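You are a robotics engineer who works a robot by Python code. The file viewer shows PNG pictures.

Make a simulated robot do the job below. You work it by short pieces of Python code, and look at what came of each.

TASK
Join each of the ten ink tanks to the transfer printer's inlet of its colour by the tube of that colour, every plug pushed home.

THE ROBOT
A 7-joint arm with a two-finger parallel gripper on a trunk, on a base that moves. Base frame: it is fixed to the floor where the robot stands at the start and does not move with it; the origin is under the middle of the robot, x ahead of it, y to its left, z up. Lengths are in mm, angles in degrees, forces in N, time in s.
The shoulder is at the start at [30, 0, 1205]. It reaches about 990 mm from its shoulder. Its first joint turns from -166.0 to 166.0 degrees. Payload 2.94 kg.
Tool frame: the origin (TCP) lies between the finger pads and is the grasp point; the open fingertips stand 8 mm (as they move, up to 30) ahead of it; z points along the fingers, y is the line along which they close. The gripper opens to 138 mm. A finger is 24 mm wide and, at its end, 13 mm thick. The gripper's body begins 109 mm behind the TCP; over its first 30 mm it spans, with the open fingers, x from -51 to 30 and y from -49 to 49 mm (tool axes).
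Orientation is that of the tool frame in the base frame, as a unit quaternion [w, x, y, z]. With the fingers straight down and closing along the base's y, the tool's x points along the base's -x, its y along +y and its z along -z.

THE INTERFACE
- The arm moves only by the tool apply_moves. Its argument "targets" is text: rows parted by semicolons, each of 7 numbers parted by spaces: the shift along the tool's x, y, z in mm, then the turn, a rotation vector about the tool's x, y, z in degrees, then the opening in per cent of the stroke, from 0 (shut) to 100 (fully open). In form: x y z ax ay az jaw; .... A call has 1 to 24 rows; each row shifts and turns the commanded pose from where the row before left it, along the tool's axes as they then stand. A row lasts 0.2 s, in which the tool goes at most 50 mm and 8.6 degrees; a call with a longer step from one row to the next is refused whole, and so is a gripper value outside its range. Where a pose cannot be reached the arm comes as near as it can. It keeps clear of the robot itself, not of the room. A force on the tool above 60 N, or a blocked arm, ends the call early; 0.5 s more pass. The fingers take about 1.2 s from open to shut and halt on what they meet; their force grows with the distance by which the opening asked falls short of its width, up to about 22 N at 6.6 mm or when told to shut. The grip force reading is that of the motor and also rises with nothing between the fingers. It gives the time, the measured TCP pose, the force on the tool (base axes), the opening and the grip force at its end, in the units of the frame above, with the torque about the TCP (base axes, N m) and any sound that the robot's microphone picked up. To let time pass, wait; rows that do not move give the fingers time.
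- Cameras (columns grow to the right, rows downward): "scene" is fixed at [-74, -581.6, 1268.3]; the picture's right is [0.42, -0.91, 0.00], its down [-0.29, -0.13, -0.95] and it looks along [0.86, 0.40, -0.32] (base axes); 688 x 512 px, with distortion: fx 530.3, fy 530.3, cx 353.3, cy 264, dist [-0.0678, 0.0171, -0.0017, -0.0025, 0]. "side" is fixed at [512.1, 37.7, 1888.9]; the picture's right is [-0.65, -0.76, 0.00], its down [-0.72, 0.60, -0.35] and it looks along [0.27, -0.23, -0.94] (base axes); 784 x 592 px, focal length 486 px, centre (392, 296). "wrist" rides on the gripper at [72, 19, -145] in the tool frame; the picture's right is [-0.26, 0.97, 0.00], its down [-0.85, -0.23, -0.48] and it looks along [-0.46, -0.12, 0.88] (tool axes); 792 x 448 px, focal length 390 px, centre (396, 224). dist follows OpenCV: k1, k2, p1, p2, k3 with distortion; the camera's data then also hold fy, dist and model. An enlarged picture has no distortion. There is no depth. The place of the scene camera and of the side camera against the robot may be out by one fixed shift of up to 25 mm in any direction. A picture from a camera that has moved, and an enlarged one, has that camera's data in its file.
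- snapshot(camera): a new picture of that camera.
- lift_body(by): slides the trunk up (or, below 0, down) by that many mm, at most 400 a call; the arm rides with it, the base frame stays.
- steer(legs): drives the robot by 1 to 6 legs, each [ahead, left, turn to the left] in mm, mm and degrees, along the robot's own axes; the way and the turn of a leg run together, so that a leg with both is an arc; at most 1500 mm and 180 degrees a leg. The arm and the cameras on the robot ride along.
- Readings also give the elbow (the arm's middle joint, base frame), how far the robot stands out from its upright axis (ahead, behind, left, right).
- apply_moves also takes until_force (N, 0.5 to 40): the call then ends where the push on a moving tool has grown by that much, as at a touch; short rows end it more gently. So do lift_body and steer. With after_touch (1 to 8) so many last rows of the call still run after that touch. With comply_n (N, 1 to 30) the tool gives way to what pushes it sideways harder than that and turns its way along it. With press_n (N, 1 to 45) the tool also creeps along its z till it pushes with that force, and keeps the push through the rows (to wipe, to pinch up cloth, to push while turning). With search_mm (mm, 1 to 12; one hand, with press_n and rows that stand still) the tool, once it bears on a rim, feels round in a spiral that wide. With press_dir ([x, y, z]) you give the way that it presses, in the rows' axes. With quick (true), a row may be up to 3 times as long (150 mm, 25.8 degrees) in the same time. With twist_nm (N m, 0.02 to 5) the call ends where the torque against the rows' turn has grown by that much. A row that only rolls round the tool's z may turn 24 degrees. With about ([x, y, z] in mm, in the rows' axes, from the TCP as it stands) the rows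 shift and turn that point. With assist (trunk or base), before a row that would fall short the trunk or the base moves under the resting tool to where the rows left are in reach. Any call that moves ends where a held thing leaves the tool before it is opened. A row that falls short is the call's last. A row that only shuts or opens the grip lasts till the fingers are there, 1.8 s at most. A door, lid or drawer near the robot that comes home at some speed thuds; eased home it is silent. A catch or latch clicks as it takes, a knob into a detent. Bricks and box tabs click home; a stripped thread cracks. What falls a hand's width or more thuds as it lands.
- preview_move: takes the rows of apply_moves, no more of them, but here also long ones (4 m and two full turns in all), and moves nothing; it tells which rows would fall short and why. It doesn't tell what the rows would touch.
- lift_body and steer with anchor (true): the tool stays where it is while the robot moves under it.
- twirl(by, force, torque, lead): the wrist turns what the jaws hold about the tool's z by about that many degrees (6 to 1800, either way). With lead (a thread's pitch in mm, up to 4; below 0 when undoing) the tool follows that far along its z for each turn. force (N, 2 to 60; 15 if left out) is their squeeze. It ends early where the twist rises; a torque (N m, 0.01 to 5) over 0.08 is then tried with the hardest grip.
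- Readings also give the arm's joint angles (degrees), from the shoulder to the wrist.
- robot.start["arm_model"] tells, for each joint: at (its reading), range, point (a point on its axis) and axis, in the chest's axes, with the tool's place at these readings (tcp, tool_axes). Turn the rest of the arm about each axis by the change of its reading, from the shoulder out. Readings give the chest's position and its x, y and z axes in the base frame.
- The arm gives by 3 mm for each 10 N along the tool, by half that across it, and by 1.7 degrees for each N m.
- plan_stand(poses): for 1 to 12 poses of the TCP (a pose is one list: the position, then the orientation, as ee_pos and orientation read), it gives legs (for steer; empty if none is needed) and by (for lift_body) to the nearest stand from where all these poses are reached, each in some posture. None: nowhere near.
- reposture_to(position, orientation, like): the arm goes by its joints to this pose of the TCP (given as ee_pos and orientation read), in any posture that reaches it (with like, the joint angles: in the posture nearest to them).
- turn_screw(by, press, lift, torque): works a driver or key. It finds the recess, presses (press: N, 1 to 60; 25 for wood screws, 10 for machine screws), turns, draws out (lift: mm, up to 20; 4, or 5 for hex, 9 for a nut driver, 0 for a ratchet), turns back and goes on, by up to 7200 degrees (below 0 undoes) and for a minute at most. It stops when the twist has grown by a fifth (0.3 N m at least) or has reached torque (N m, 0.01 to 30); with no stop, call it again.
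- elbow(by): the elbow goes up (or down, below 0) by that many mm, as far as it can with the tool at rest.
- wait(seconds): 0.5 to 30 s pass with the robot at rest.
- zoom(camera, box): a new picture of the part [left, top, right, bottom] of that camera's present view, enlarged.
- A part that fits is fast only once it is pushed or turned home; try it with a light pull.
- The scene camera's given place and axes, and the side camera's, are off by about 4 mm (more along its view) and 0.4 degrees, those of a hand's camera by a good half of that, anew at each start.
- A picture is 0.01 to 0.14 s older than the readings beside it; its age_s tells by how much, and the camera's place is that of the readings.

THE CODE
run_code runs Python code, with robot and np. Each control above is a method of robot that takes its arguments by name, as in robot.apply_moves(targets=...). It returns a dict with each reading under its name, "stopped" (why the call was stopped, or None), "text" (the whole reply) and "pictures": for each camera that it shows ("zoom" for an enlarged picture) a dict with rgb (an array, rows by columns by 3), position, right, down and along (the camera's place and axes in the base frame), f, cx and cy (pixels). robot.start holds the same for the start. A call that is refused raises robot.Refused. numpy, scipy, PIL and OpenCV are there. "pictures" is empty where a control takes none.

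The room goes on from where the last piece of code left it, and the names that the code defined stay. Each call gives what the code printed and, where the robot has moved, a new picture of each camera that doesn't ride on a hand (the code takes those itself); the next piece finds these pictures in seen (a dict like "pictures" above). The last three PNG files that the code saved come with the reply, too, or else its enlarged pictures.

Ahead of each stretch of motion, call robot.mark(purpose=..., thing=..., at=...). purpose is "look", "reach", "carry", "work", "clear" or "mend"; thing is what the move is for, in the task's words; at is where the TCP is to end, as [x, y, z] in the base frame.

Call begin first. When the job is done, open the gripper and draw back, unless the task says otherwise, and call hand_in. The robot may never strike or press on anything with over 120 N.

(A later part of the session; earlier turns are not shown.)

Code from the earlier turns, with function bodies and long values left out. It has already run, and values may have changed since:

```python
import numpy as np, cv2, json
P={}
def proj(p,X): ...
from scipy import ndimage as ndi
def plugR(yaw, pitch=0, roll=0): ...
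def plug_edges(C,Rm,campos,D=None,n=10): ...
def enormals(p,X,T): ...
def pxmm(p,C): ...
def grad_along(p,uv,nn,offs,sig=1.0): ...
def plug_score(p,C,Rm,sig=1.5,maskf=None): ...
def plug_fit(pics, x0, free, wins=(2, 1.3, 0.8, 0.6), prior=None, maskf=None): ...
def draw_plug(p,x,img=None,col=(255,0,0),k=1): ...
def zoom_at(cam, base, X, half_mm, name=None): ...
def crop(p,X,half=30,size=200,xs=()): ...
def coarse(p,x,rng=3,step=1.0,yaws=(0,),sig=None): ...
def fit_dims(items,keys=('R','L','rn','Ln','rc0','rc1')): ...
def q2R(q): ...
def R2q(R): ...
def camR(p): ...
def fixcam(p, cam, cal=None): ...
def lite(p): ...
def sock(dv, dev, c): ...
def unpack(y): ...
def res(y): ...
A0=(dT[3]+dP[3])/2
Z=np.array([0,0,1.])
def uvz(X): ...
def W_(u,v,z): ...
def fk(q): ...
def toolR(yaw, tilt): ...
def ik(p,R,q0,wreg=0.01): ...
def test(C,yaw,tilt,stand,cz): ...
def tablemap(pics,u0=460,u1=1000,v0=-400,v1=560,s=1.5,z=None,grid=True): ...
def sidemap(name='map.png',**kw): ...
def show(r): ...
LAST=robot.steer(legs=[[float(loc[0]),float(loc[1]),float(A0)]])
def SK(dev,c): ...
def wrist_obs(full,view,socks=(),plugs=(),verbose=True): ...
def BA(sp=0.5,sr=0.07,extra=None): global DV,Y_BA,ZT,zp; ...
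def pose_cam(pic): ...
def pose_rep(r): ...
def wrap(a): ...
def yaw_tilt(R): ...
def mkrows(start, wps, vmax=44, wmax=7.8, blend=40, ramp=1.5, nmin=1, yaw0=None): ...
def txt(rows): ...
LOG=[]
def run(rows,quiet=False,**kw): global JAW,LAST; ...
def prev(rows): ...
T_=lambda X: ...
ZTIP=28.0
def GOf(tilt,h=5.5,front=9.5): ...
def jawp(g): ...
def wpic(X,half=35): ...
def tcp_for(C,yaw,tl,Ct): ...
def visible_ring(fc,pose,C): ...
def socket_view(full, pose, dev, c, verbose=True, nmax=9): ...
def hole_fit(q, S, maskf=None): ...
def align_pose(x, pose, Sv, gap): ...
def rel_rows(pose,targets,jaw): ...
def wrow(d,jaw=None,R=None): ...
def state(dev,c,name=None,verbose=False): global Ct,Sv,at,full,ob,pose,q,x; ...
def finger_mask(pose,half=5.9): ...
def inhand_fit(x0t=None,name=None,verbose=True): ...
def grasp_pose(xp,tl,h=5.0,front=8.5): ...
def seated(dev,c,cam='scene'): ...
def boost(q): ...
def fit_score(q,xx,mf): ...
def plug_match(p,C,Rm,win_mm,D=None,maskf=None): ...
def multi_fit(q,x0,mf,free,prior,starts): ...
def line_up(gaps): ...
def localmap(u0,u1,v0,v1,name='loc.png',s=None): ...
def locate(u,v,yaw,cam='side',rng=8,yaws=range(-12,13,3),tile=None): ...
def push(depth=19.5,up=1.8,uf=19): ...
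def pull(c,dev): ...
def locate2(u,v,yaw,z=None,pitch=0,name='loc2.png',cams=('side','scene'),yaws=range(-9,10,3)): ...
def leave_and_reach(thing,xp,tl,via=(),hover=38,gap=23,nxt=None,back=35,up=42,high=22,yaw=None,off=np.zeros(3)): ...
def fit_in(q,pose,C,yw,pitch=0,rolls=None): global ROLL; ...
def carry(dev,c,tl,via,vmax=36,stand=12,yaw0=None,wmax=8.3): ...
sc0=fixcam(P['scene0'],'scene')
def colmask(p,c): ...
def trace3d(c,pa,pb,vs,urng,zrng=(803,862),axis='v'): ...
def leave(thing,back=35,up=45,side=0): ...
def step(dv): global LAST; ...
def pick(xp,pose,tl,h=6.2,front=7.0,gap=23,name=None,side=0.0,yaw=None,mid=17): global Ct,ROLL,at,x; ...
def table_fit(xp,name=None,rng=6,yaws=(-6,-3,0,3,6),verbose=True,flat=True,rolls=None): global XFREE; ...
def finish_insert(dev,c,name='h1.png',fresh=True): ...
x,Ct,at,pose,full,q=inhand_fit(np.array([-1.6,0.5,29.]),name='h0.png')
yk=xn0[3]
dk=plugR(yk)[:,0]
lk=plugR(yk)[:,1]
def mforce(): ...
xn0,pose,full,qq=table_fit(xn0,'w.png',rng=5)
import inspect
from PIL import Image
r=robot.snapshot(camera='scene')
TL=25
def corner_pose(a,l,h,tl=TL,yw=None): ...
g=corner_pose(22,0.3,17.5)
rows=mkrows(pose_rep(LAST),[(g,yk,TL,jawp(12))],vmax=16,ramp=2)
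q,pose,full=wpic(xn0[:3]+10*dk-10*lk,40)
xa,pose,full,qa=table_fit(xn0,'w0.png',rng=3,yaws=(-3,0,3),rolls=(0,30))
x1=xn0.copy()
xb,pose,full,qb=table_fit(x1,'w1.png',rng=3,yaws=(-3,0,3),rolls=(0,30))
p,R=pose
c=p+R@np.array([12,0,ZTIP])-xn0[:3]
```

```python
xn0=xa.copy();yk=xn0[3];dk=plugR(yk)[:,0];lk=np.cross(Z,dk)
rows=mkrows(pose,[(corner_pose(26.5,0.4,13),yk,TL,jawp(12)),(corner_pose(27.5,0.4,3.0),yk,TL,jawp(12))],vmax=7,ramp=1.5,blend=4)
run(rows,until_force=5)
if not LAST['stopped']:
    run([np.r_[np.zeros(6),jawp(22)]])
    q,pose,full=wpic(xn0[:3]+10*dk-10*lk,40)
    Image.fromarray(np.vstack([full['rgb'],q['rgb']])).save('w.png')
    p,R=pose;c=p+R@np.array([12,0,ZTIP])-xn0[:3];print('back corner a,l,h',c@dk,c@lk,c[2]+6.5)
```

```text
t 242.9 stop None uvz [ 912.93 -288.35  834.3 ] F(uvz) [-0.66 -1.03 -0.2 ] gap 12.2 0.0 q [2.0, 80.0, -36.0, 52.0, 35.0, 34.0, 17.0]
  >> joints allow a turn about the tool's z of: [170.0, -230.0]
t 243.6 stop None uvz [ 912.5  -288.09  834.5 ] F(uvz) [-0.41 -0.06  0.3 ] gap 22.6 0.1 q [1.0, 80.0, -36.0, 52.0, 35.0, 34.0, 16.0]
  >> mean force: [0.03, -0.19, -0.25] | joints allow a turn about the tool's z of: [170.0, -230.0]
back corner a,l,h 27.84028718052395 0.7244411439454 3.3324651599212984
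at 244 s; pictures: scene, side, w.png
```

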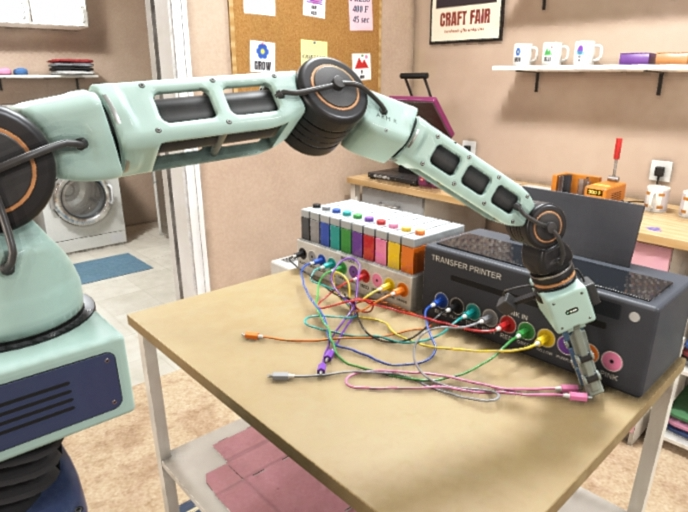

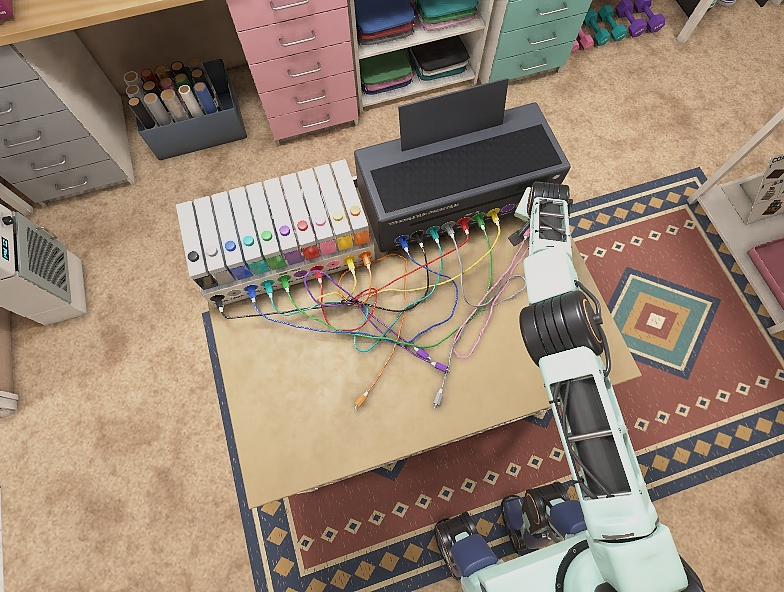

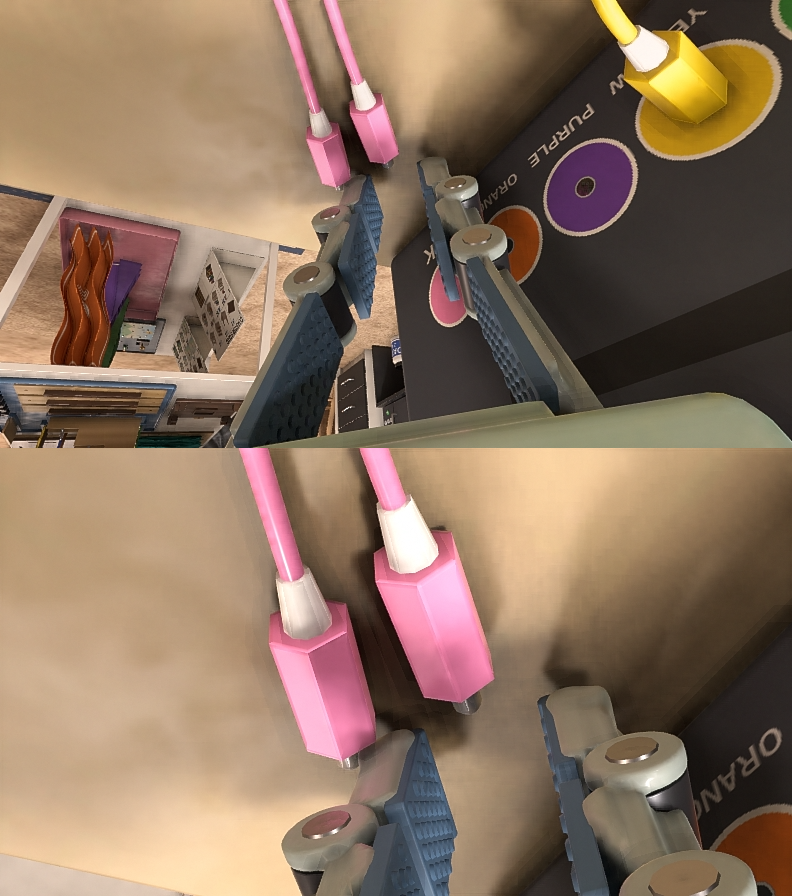

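```python
rows=mkrows(pose,[(corner_pose(0,0,2.8),yk,TL,jawp(22)),(corner_pose(-15.2,-0.4,1.6),yk,TL,jawp(22))],vmax=5,ramp=1.5,blend=6)
run(rows,until_force=6)
q,pose,full=wpic(xn0[:3]-10*dk-10*lk,45)
Image.fromarray(np.vstack([full['rgb'],q['rgb']])).save('w.png')
p,R=pose;c=p+R@np.array([12,0,ZTIP])-xn0[:3];print('back corner a,l,h',c@dk,c@lk,c[2]+6.5)
```

```text
t 246.0 stop None uvz [ 881.39 -260.08  831.8 ] F(uvz) [0.22 0.52 0.  ] gap 22.6 0.0 q [-4.0, 74.0, -34.0, 66.0, 37.0, 27.0, 13.0]
  >> joints allow a turn about the tool's z of: [170.0, -240.0]
back corner a,l,h -13.80035927992328 -2.3675996702728748 1.7531371977829622
at 246 s; pictures: scene, side, w.png
```

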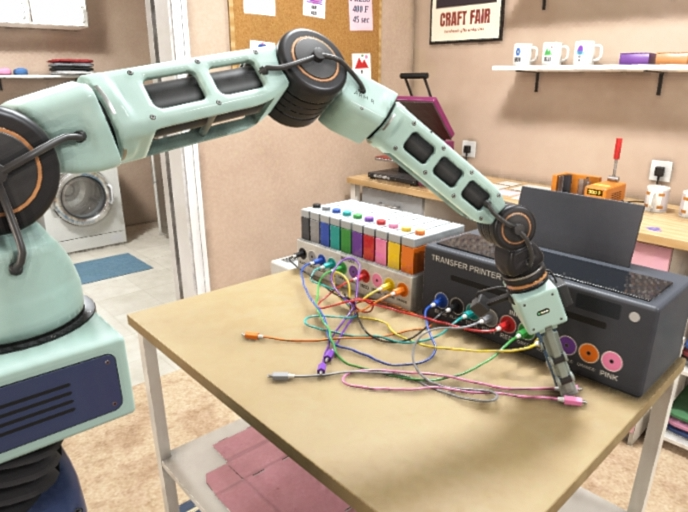

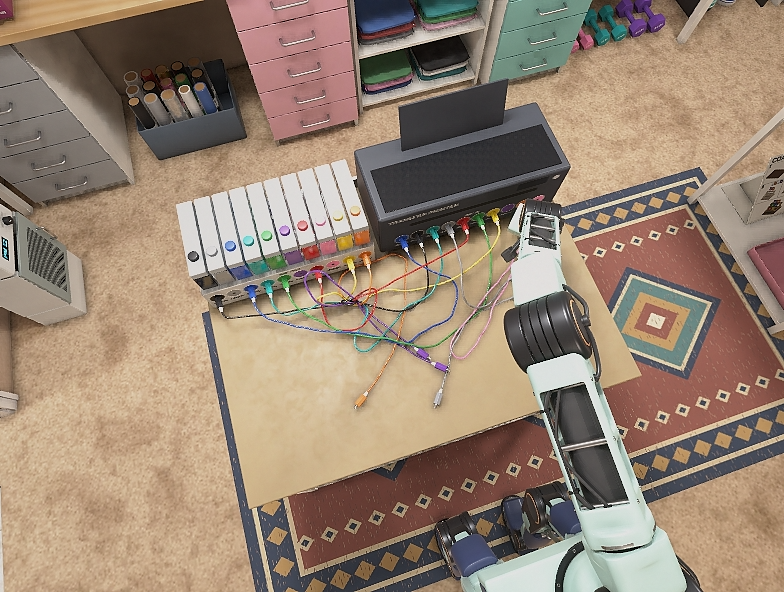

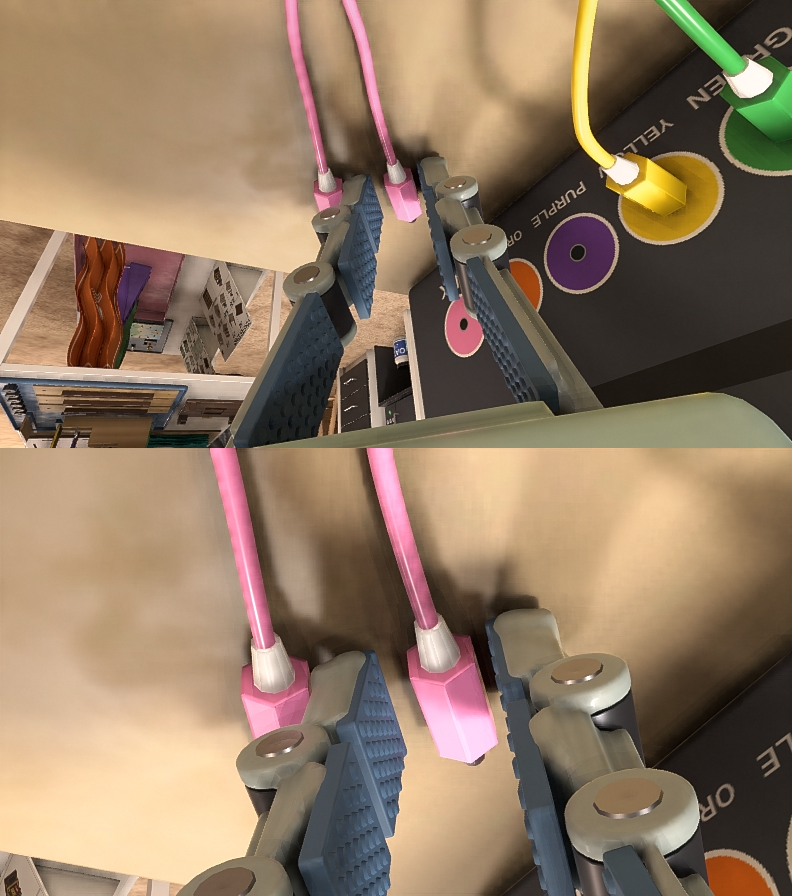

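```python
xp,pose,full,qq=table_fit(xn0,'w.png',rng=3,yaws=(-3,0,3),rolls=(30,))
ok=pick(xp,pose,TL,h=6.0,front=7.0,gap=22,name='h.png',mid=0)
print(ok)
```

```text
view shift [-0.09 -0.58  0.08] 1 | plug [ 893.57 -270.37  808.02] yaw -45.7 pitch 0.2 roll 30.1 q 0.8 | free [ 892.58 -269.04  809.39] pitch -0.2 q 0.82
down F [0.33 0.24 0.  ]
t 247.5 stop None uvz [ 881.96 -257.79  831.5 ] F(uvz) [ 0.54 -0.53  0.1 ] gap 15.5 21.5 q [-4.0, 75.0, -35.0, 66.0, 37.0, 28.0, 14.0]
  >> mean force: [-0.15, 0.15, 0.08] | joints allow a turn about the tool's z of: [170.0, -240.0]
in hand [-3.16  0.45 26.78] yaw -1.05 pitch -0.58 roll 30.2 q 0.83
  h 7.5 front 8.5
True
at 248 s; pictures: scene, side, w.png, h.png
```

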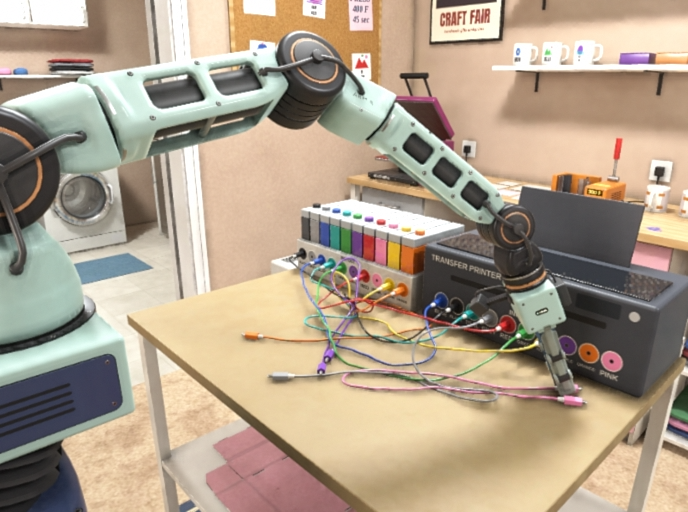

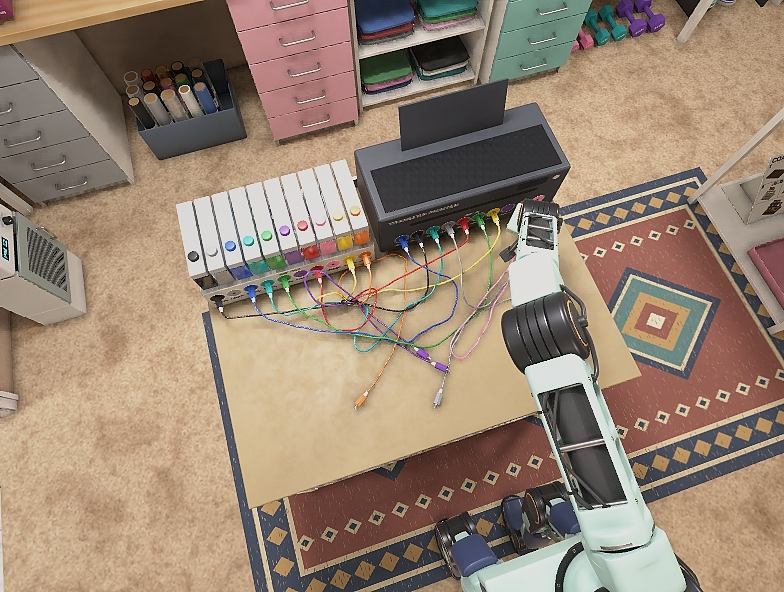

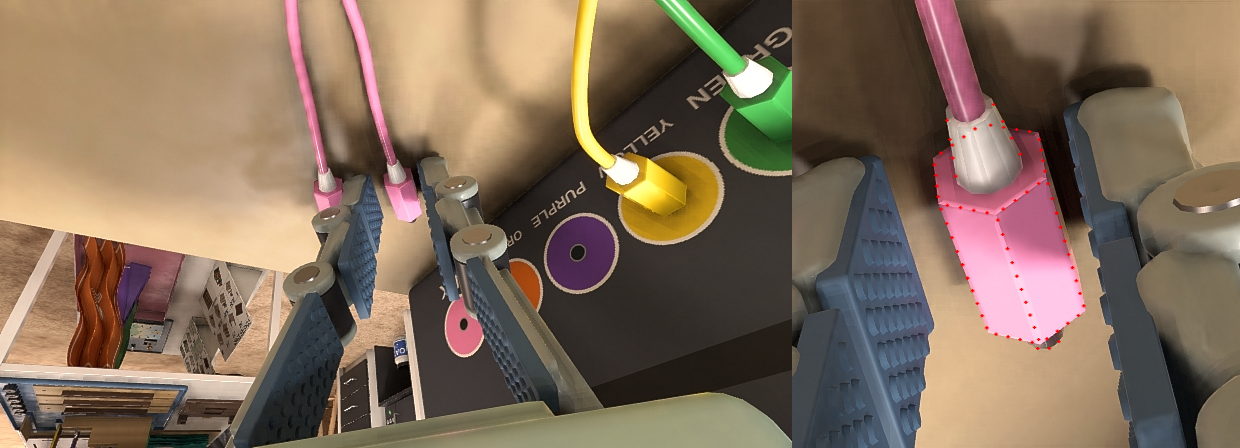

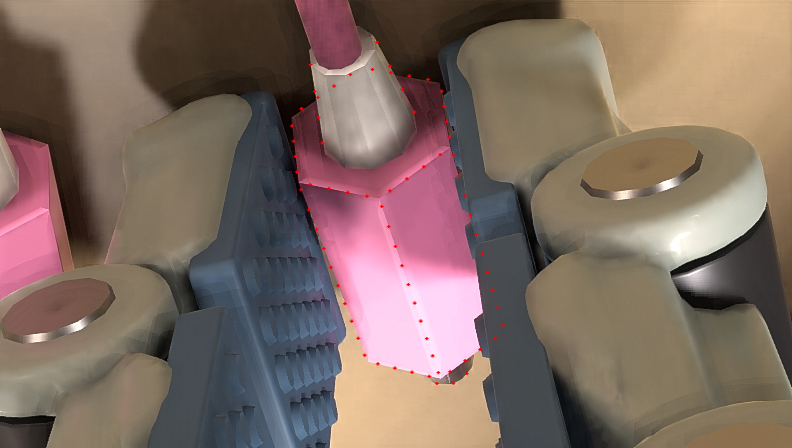

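```python
fs=fixcam(P['side0'],'side')
X0=W_(870,220,860)
zs_=fixcam(zoom_at('side',fs,X0,110),'side');zc_=fixcam(zoom_at('scene',sc0,X0,110),'scene')
Image.fromarray(zs_['rgb']).resize((1176,888),Image.LANCZOS).save('a.png');Image.fromarray(zc_['rgb']).resize((1200,893),Image.LANCZOS).save('b.png')
localmap(620,960,-340,60)
```

```text
at 248 s; pictures: a.png, b.png, loc.png
```

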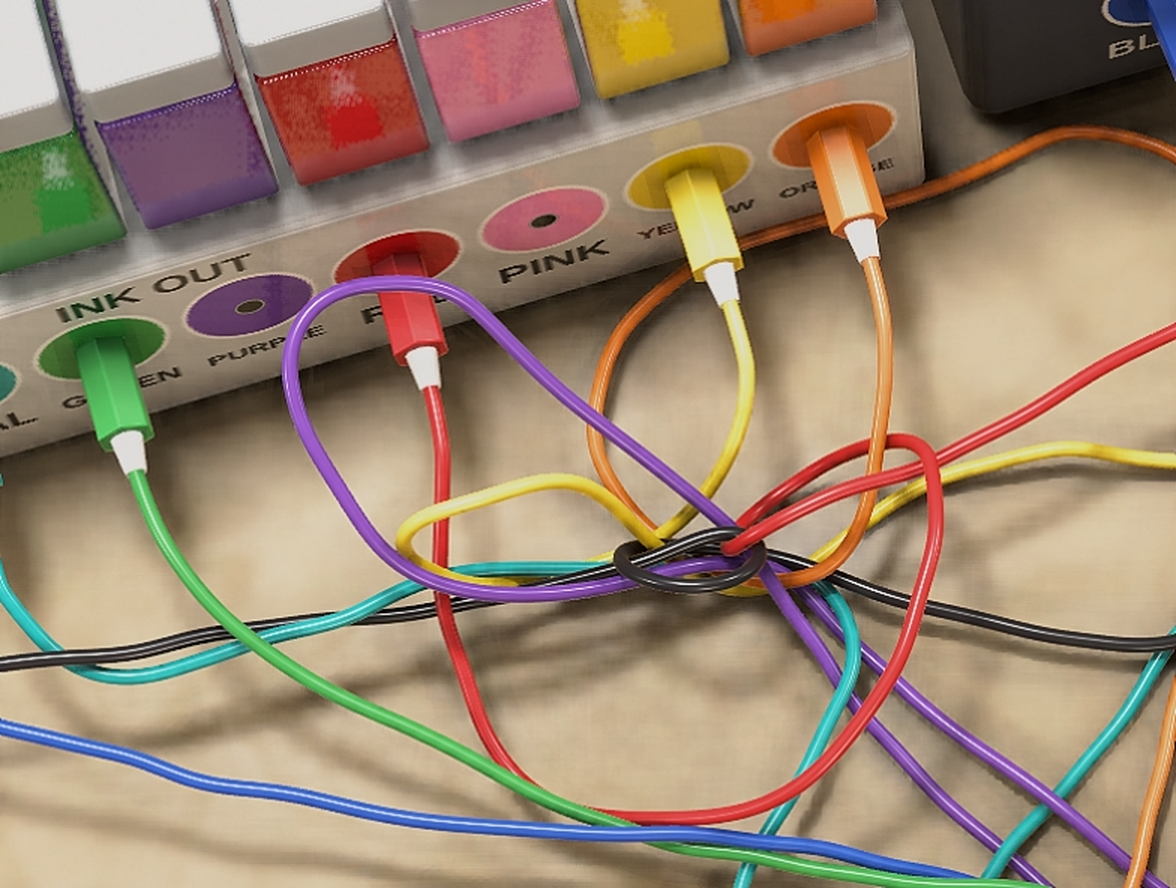

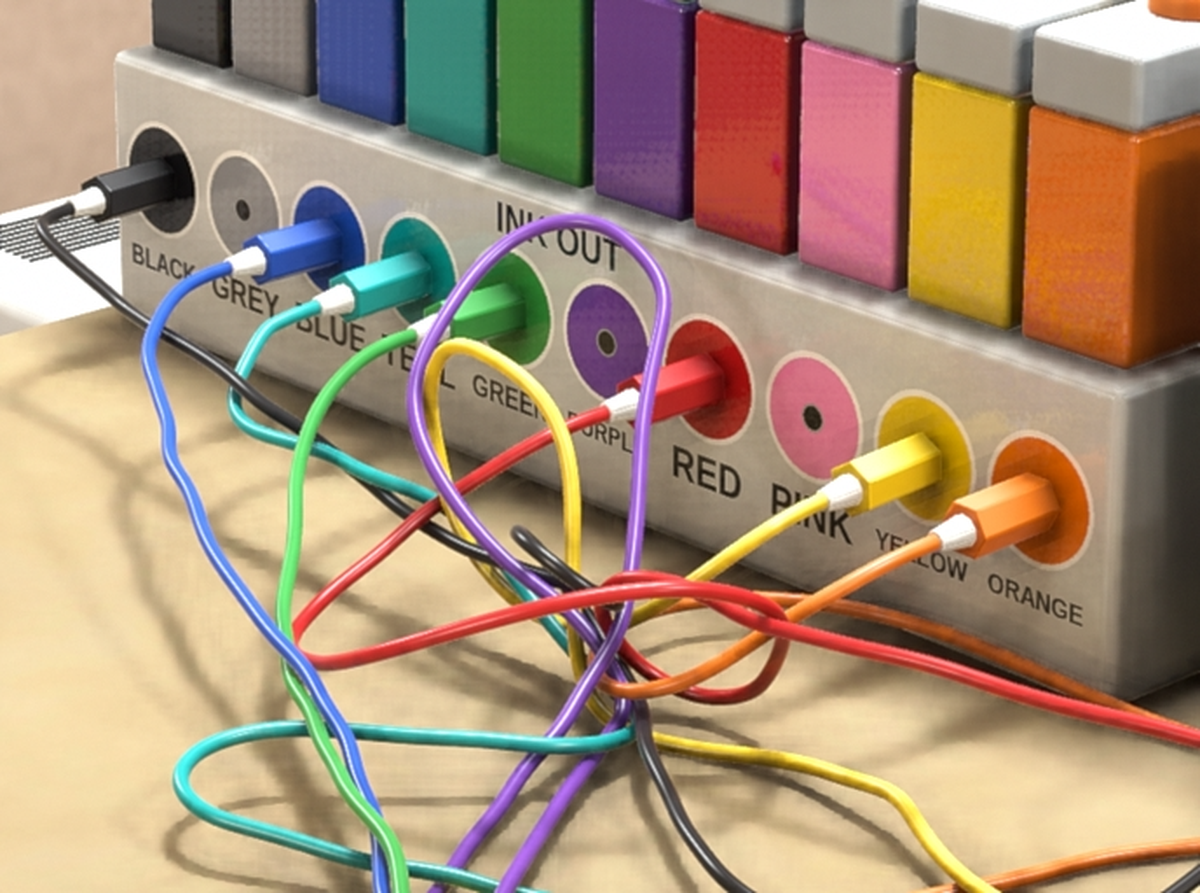

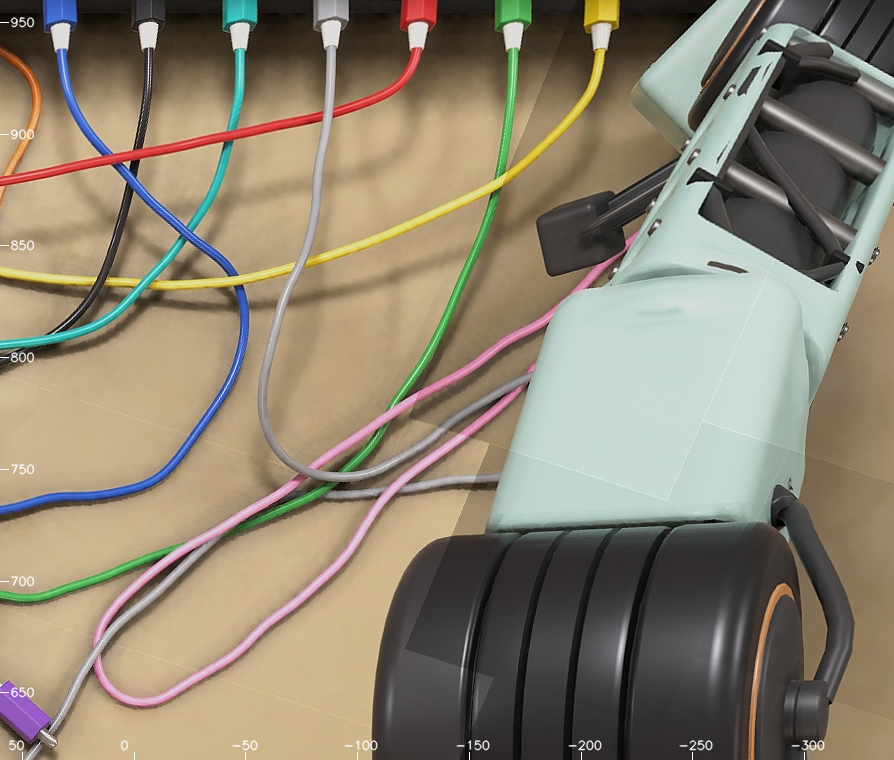

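```python
def tri(pa,pb,ua,ub):
    A=[];b=[]
    for p,uv in((pa,ua),(pb,ub)):
        d=np.array(p['along'])+np.array(p['right'])*(uv[0]-p['cx'])/p['f']+np.array(p['down'])*(uv[1]-p['cy'])/p['f'];d/=np.linalg.norm(d)
        M=np.eye(3)-np.outer(d,d);A.append(M);b.append(M@np.array(p['position']))
    return np.linalg.lstsq(np.vstack(A),np.concatenate(b),rcond=None)[0]
def ray_match(c,pa,pb,ua,zr=(803,960)):
    Db=ndi.distance_transform_edt(colmask(pb,c))
    d=np.array(pa['along'])+np.array(pa['right'])*(ua[0]-pa['cx'])/pa['f']+np.array(pa['down'])*(ua[1]-pa['cy'])/pa['f'];o=np.array(pa['position'])
    zs=np.arange(*zr,0.5);X=o+np.outer((zs-o[2])/d[2],d);uv=proj(pb,X)-0.5
    s=ndi.map_coordinates(Db,[uv[:,1],uv[:,0]],order=1)
    lab,n=ndi.label(s>0.5)
    return [uvz(X[lab==i+1].mean(0)).round(0).tolist() for i in range(n)]
for pt in[(700,500),(650,455),(590,412),(520,355),(470,308),(400,285),(320,300),(290,370),(320,465),(390,560)]:
    print('purple',pt,ray_match('purple',zs_,zc_,np.array(pt)/1.5))
for pt in[(640,520),(600,487),(540,482),(470,497),(405,540)]:
    print('yellow',pt,ray_match('yellow',zs_,zc_,np.array(pt)/1.5))
for pt in[(760,525),(830,487),(1000,425),(1150,345),(935,500),(880,690),(880,440)]:
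    print('red',pt,ray_match('red',zs_,zc_,np.array(pt)/1.5))
```

```text
purple (700, 500) [[857.0, 199.0, 839.0], [822.0, 201.0, 929.0]]
purple (650, 455) [[871.0, 208.0, 846.0], [868.0, 208.0, 852.0], [852.0, 209.0, 893.0], [838.0, 209.0, 927.0]]
purple (590, 412) [[881.0, 219.0, 859.0], [872.0, 219.0, 880.0], [865.0, 220.0, 898.0], [855.0, 220.0, 922.0]]
purple (520, 355) [[897.0, 232.0, 868.0], [896.0, 232.0, 872.0], [891.0, 232.0, 882.0], [877.0, 232.0, 914.0]]
purple (470, 308) [[909.0, 240.0, 878.0], [907.0, 240.0, 883.0], [900.0, 240.0, 898.0], [888.0, 240.0, 924.0]]
purple (400, 285) [[924.0, 256.0, 871.0], [922.0, 255.0, 876.0], [916.0, 255.0, 889.0], [902.0, 254.0, 918.0]]
purple (320, 300) [[933.0, 277.0, 857.0], [915.0, 275.0, 896.0]]
purple (290, 370) [[900.0, 286.0, 892.0]]
purple (320, 465) [[879.0, 286.0, 880.0], [878.0, 286.0, 882.0]]
purple (390, 560) [[870.0, 279.0, 829.0], [857.0, 277.0, 862.0]]
yellow (640, 520) [[854.0, 215.0, 846.0], [839.0, 215.0, 885.0]]
yellow (600, 487) [[861.0, 222.0, 858.0]]
yellow (540, 482) [[873.0, 236.0, 842.0], [863.0, 236.0, 868.0], [862.0, 236.0, 870.0]]
yellow (470, 497) [[861.0, 254.0, 876.0]]
yellow (405, 540) [[858.0, 272.0, 870.0]]
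red (760, 525) [[855.0, 185.0, 815.0], [847.0, 186.0, 838.0], [845.0, 186.0, 842.0], [829.0, 188.0, 886.0]]
red (830, 487) [[860.0, 165.0, 814.0], [849.0, 167.0, 844.0], [831.0, 169.0, 891.0], [827.0, 170.0, 900.0]]
red (1000, 425) [[851.0, 120.0, 845.0], [824.0, 128.0, 917.0]]
red (1150, 345) [[861.0, 77.0, 845.0], [820.0, 92.0, 949.0], [816.0, 93.0, 959.0]]
red (935, 500) [[843.0, 141.0, 829.0], [833.0, 143.0, 854.0], [816.0, 147.0, 901.0], [812.0, 148.0, 912.0]]
red (880, 690) [[790.0, 171.0, 852.0]]
red (880, 440) [[859.0, 150.0, 840.0], [835.0, 155.0, 902.0]]
at 248 s; pictures: none, as the robot has not moved
```

```python
ok=carry('T','pink',TL-x[4],[(886,-263,852,-45),(842,-205,898,-32),(830,-60,912,-5),(850,110,905,10),(893,185,889,4),(904,211,873,0)],vmax=40,stand=10)
if ok:
    e=state('T','pink','h1.png')
    Image.fromarray(full['rgb']).save('w.png')
```

```text
t 251.2 stop None uvz [892.28 216.38 875.1 ] F(uvz) [-0.13 -0.48 -0.5 ] gap 15.5 21.8 q [-37.0, 68.0, -26.0, 68.0, 28.0, 25.0, 8.0]
  >> joints allow a turn about the tool's z of: [180.0, -230.0]
in hand [-2.99  0.48 26.54] yaw -1.23 pitch 0.4 roll 30.7 q 0.77
  tip-socket [-9.1   0.4   0.85] centre-socket [-31.59   0.78   0.69] yaw -1.0 pitch 0.4 tilt 25.9 nrings 6
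at 251 s; pictures: scene, side, h1.png, w.png
```

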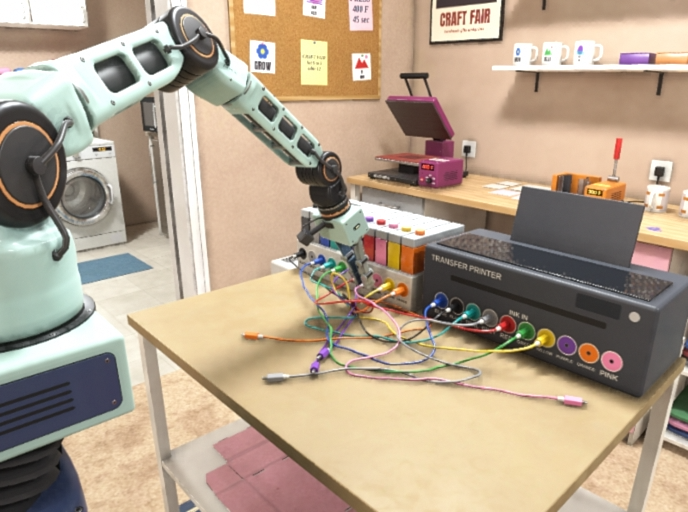

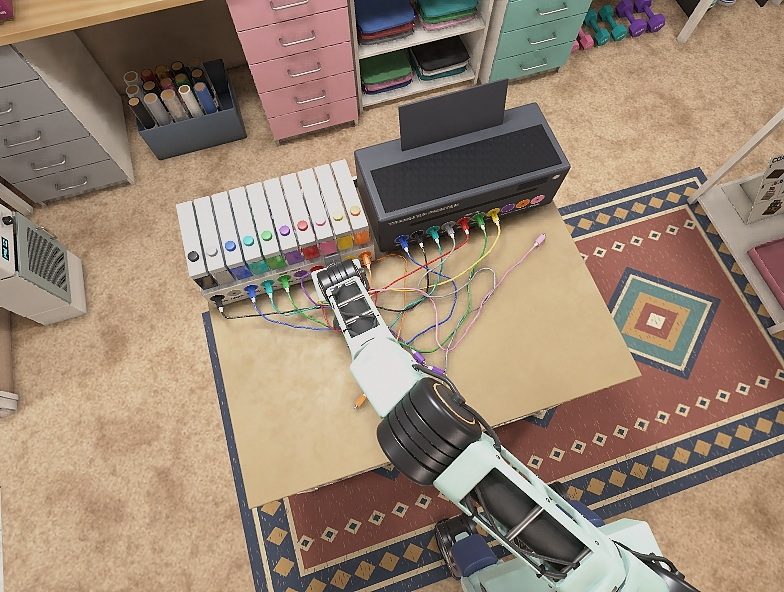

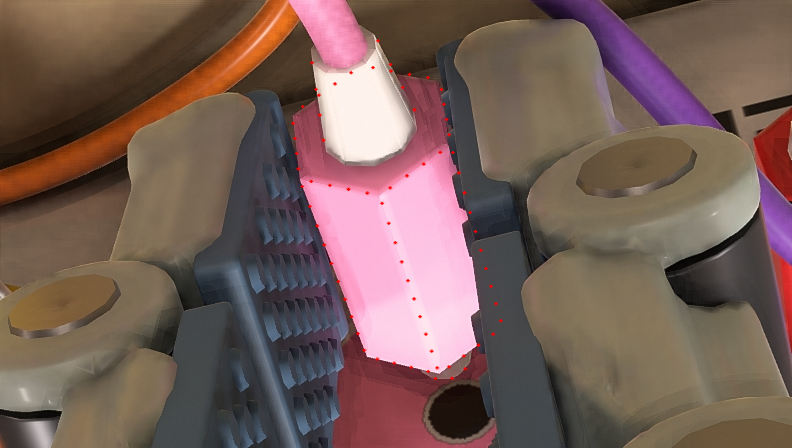

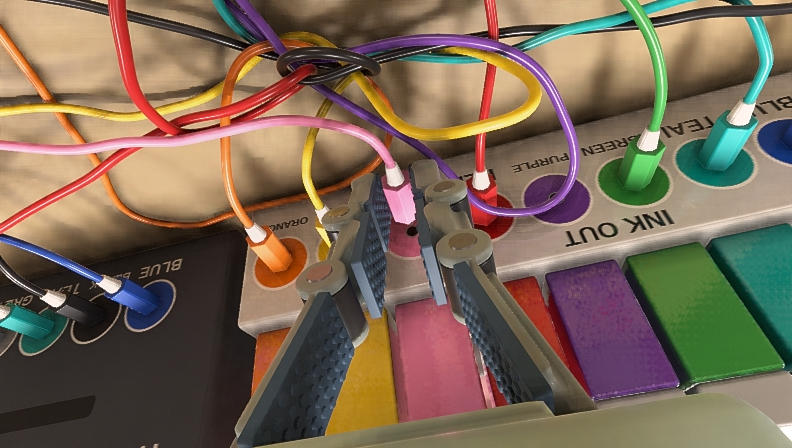

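```python
ok=finish_insert('T','pink',fresh=False);print(ok)
sidemap()
```

```text
in hand [-3.36  0.34 27.31] yaw -1.33 pitch 0.29 roll 30.2 q 0.78
  tip-socket [-2.44 -0.32 -0.53] centre-socket [-24.94  -0.25  -0.64] yaw -0.2 pitch 0.3 tilt 25.7 nrings 6
t 254.7 stop stopped in row 9: the force on the tool changed by as much as was asked; the commanded pose now lies on the row's line, as far along as the tool got uvz [910.17 215.7  874.3 ] F(uvz) [-3.41 -0.64  1.2 ] gap 15.5 21.7 q [-35.0, 71.0, -27.0, 61.0, 27.0, 31.0, 8.0]
  >> joints allow a turn about the tool's z of: [180.0, -220.0] | heard: snap | stopped in row 9: the force on the tool changed by as much as was asked; the commanded pose now lies on the row's line, as far along as the tool got
in hand [-3.01  0.06 29.3 ] yaw -1.49 pitch -2.03 roll 30.1 q 0.8
  tip-socket [ 9.13 -0.3  -2.39] centre-socket [-13.36  -0.17  -1.59] yaw -0.3 pitch -2.0 tilt 24.3 nrings 6
t 255.8 stop None uvz [910.23 214.21 875.2 ] F(uvz) [ 6.9   1.09 -2.  ] gap 15.5 21.8 q [-35.0, 69.0, -26.0, 64.0, 27.0, 28.0, 7.0]
  >> mean force: [5.4, -1.85, -2.46] | joints allow a turn about the tool's z of: [180.0, -230.0]
pull holds 6.9
True
at 256 s; pictures: scene, side, map.png
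```

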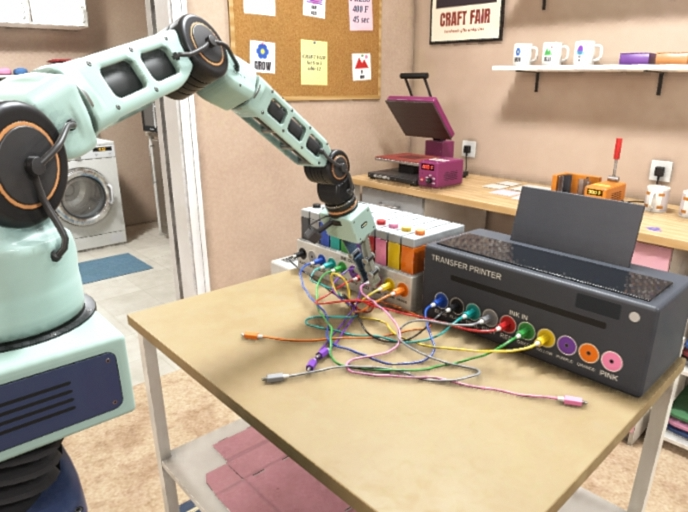

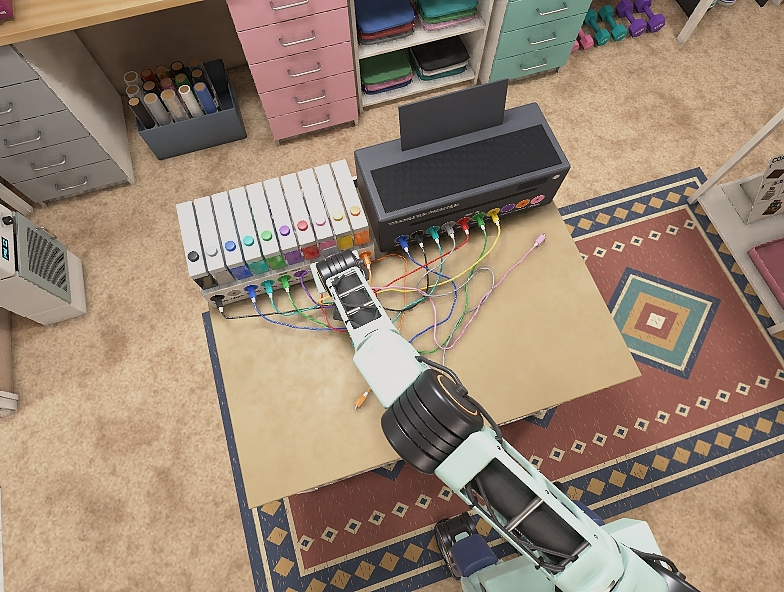

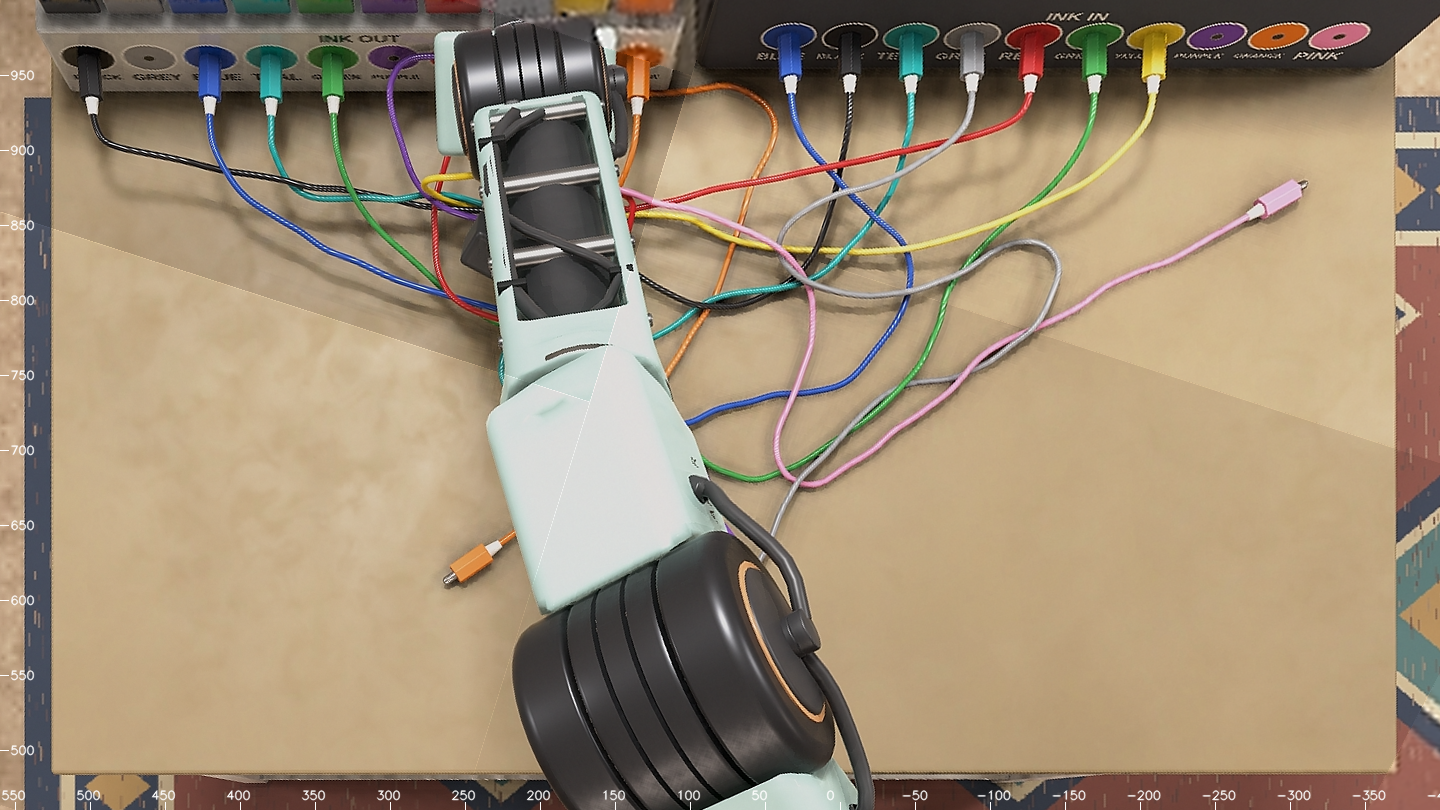

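```python
xp=locate2(867,-292,-58,cams=('side','scene'),name='l.png')
print(uvz(xp[:3]),wrap(xp[3]-A0),xp[4:])
```

```text
located [ 865.59 -290.02  808.19] yaw -60.3 pitch -0.2 roll 31 q 0.66
[ 865.59 -290.02  808.19] -60.26986222004943 [-0.16 31.24]
at 256 s; pictures: l.png
```

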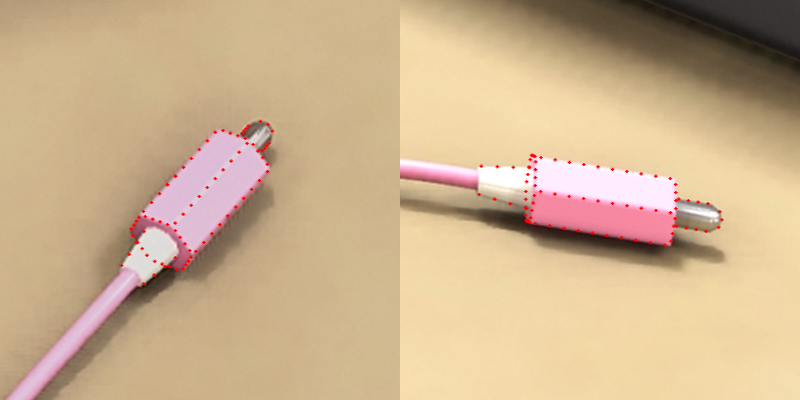

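```python
TL=26
r=leave_and_reach('pink tube plug in the pink ink tank outlet',xp,TL,via=[(W_(860,130,945),A0-8,TL,jawp(23)),(W_(848,-170,930),A0-48,TL,jawp(23))],nxt="pink tube plug (for the printer's pink inlet)",back=22,up=52,hover=34)
if r and not r['stopped']:
    xp,pose,full,qq=table_fit(xp,'w.png',rng=4,yaws=(-3,0,3),rolls=(30,))
```

```text
t 260.6 stop None uvz [ 850.07 -276.77  869.9 ] F(uvz) [-0.8  -0.43 -0.2 ] gap 22.6 0.1 q [-9.0, 72.0, -43.0, 71.0, 35.0, 32.0, 30.0]
  >> joints allow a turn about the tool's z of: [160.0, -260.0]
view shift [-1.23  0.75 -0.76] 3 | plug [ 864.03 -287.87  807.25] yaw -60.6 pitch -1.8 roll 30.4 q 0.7 | free [ 863.33 -285.97  810.24] pitch 0.3 q 0.77
at 261 s; pictures: scene, side, w.png
```

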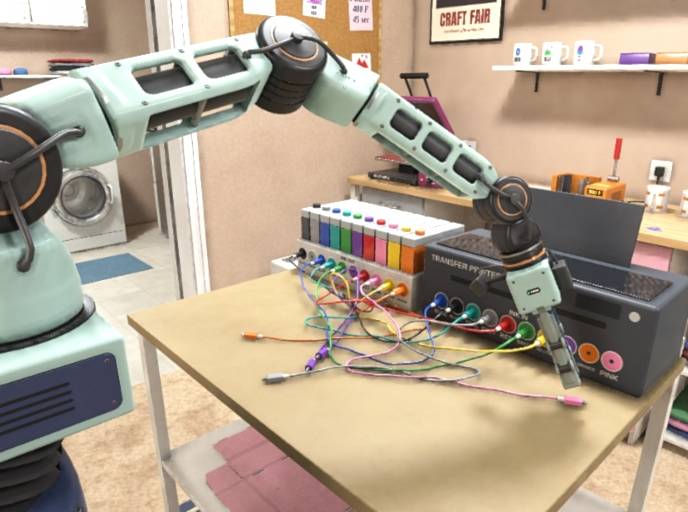

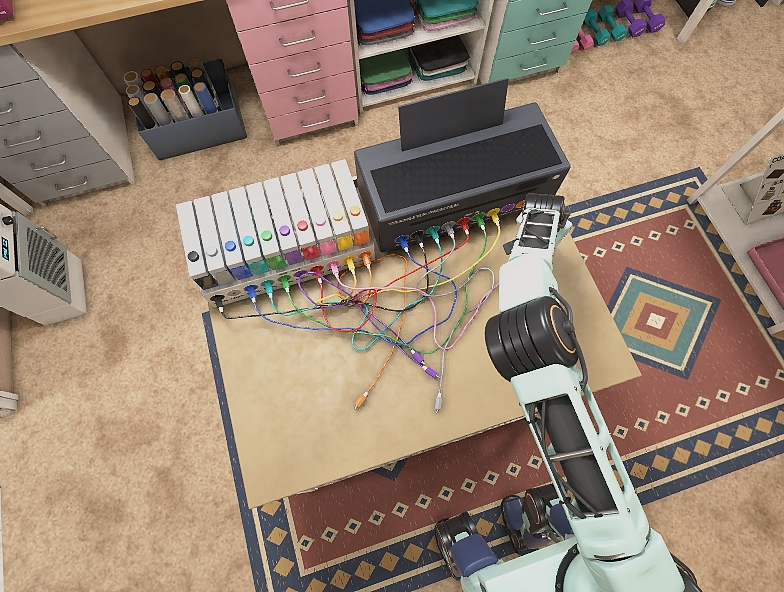

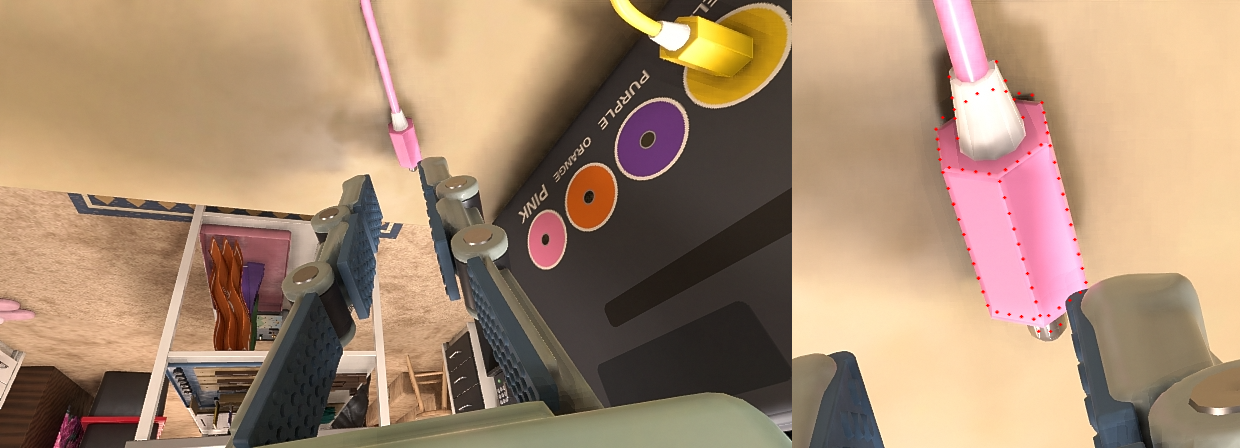

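```python
xp[2]=807.9
ok=pick(xp,pose,TL,h=6.2,front=7.0,name='h.png')
if ok:
    ok=carry('P','pink',TL-x[4],[(868,-289,838,-52),(888,-301,853,-14)],vmax=24,stand=12)
    if ok:
        e=state('P','pink','h1.png');Image.fromarray(full['rgb']).save('w.png')
```

```text
down F [ 0.95 -0.48  0.  ]
t 262.7 stop None uvz [ 856.22 -271.99  836.7 ] F(uvz) [-2.84  2.73  8.1 ] gap 0.0 17.7 q [-8.0, 76.0, -42.0, 68.0, 36.0, 31.0, 32.0]
  >> mean force: [-0.81, 1.37, 3.37] | joints allow a turn about the tool's z of: [150.0, -260.0]
in hand [-7.76 -1.16 32.36] yaw -4.96 pitch -1.08 roll 18.2 q 0.39
  h 4.7 front 1.9
at 263 s; pictures: scene, side, h.png
```

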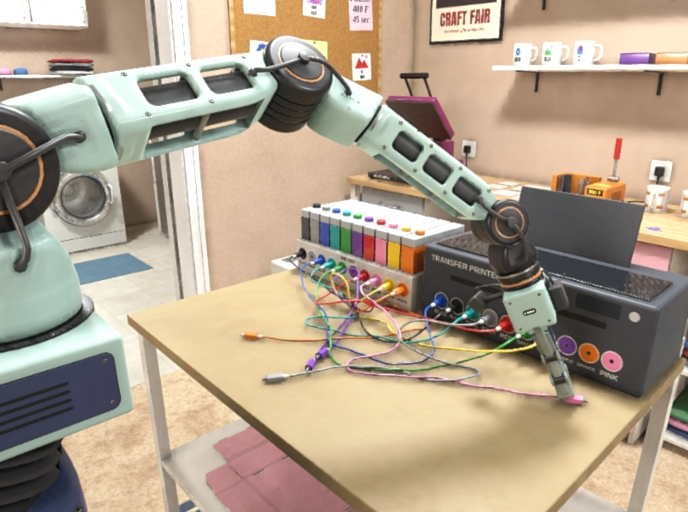

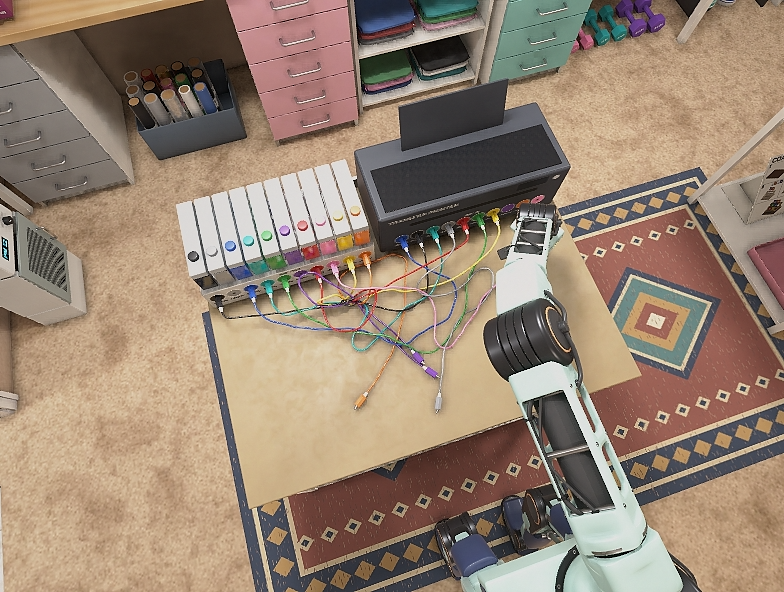

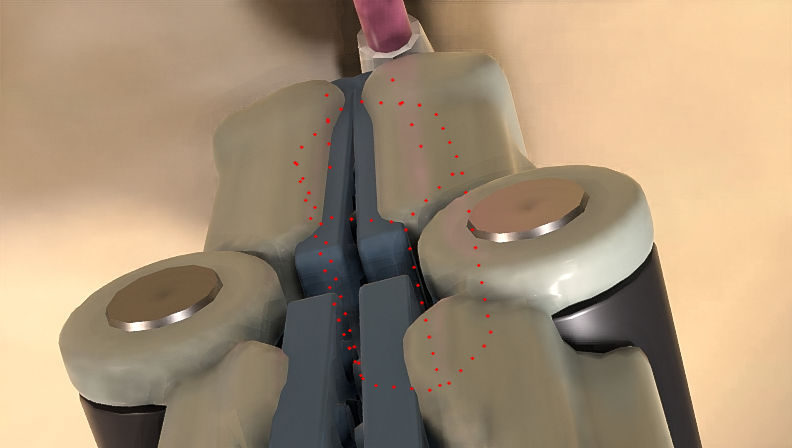

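```python
for L in LOG[-3:]:
    print(L['text'][:900]);print(uvz(L['ee_pos']),yaw_tilt(pose_rep(L)[1]));print()
print('planned',uvz(grasp_pose(xp,TL,6.2,7.0)),'from',uvz(pose[0]),yaw_tilt(pose[1]))
zc_=zoom_at('scene',sc0,xp[:3],40);Image.fromarray(zc_['rgb']).save('b.png')
full=robot.snapshot(camera='wrist')['pictures']['wrist'];Image.fromarray(full['rgb']).save('w.png');print(uvz(pose_cam(full)[0]))
```

```text
clock: 260.6
ee_pos: [682.1, -577.9, 869.9]
orientation: [0.164, 0.64, 0.735, -0.154]
wrist_force: [-0.9, -0.1, -0.2]
torque: [0.01, 0.01, 0.02]
finger_gap: 22.6
finger_force: 0.1
joint angles: [-9.3, 72.3, -43.0, 70.9, 35.1, 32.4, 30.4]
elbow: [514.5, -201.4, 1291.6]
joints allow a turn about the tool's z of: [160.0, -260.0]
trunk travel left (down, up): [-427.0, 26.0]
robot x, y, heading: [150.2, -85.8, -22.3]
stands out: [712.0, 283.0, 283.0, 285.0]
chest position: [149.8, -86.4, 1206.1]
chest axes: [[0.9254, -0.3789, -0.0001], [0.3789, 0.9254, -0.0001], [0.0001, 0.0, 1.0]]
[ 850.07 -276.77  869.9 ] (np.float64(-82.31280784054428), np.float64(25.983723859629517))

clock: 261.8
ee_pos: [689.0, -577.0, 833.8]
orientation: [0.168, 0.645, 0.731, -0.148]
wrist_force: [0.7, -0.8, 0.0]
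torque: [0.0, -0.02, -0.01]
finger_gap: 22.6
finger_force: 0.1
joint angles: [-8.1, 76.5, -41.5, 67.7, 36.0, 30.7, 32.1]
elbow: [518.8, -206.5, 1266.8]
joints allow a turn about the tool's z of: [150.0, -260.0]
trunk travel left (down, up): [-427.0, 26.0]
robot x, y, heading: [150.2, -85.8, -22.3]
stands out: [718.0, 283.0, 283.0, 283.0]
chest position: [149.7, -86.5, 1206.0]
chest axes: [[0.9254, -0.379, 0.0], [0.379, 0.9254, 0.0], [0.0, 0.0, 1.0]]
[ 856.12 -273.33  833.8 ] (np.float64(-82.8428069856826), np.float64(25.86879404321163))

clock: 262.7
ee_pos: [689.6, -575.8, 836.7]
orientation: [0.169, 0.643, 0.732, -0.148]
wrist_force: [-1.6, 3.6, 8.1]
mean force: [-0.81, 1.37, 3.37]
torque: [0.1, -0.02, 0.03]
finger_gap: 0.0
finger_force: 17.7
joint angles: [-8.3, 76.0, -41.5, 68.1, 36.0, 30.7, 31.9]
elbow: [516.0, -205.3, 1269.1]
joints allow a turn about the tool's z of: [150.0, -260.0]
trunk travel left (down, up): [-427.0, 26.0]
robot x, y, heading: [150.2, -85.7, -22.3]
stands out: [715.0, 283.0, 283.0, 283.0]
chest position: [149.1, -86.5, 1207.2]
chest axes: [[0.9255, -0.3788, 0.001], [0.3788, 0.9255, -0.0005], [-0.0007, 0.0009, 1.0]]
[ 856.22 -271.99  836.7 ] (np.float64(-82.58438566617896), np.float64(25.96734966331205))

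planned [ 856.15 -273.88  832.13] from [ 850.23 -276.01  869.78] (np.float64(-82.66288804080096), np.float64(26.155014374771763))
[ 857.04 -271.88  838.  ]
at 263 s; pictures: b.png, w.png
```

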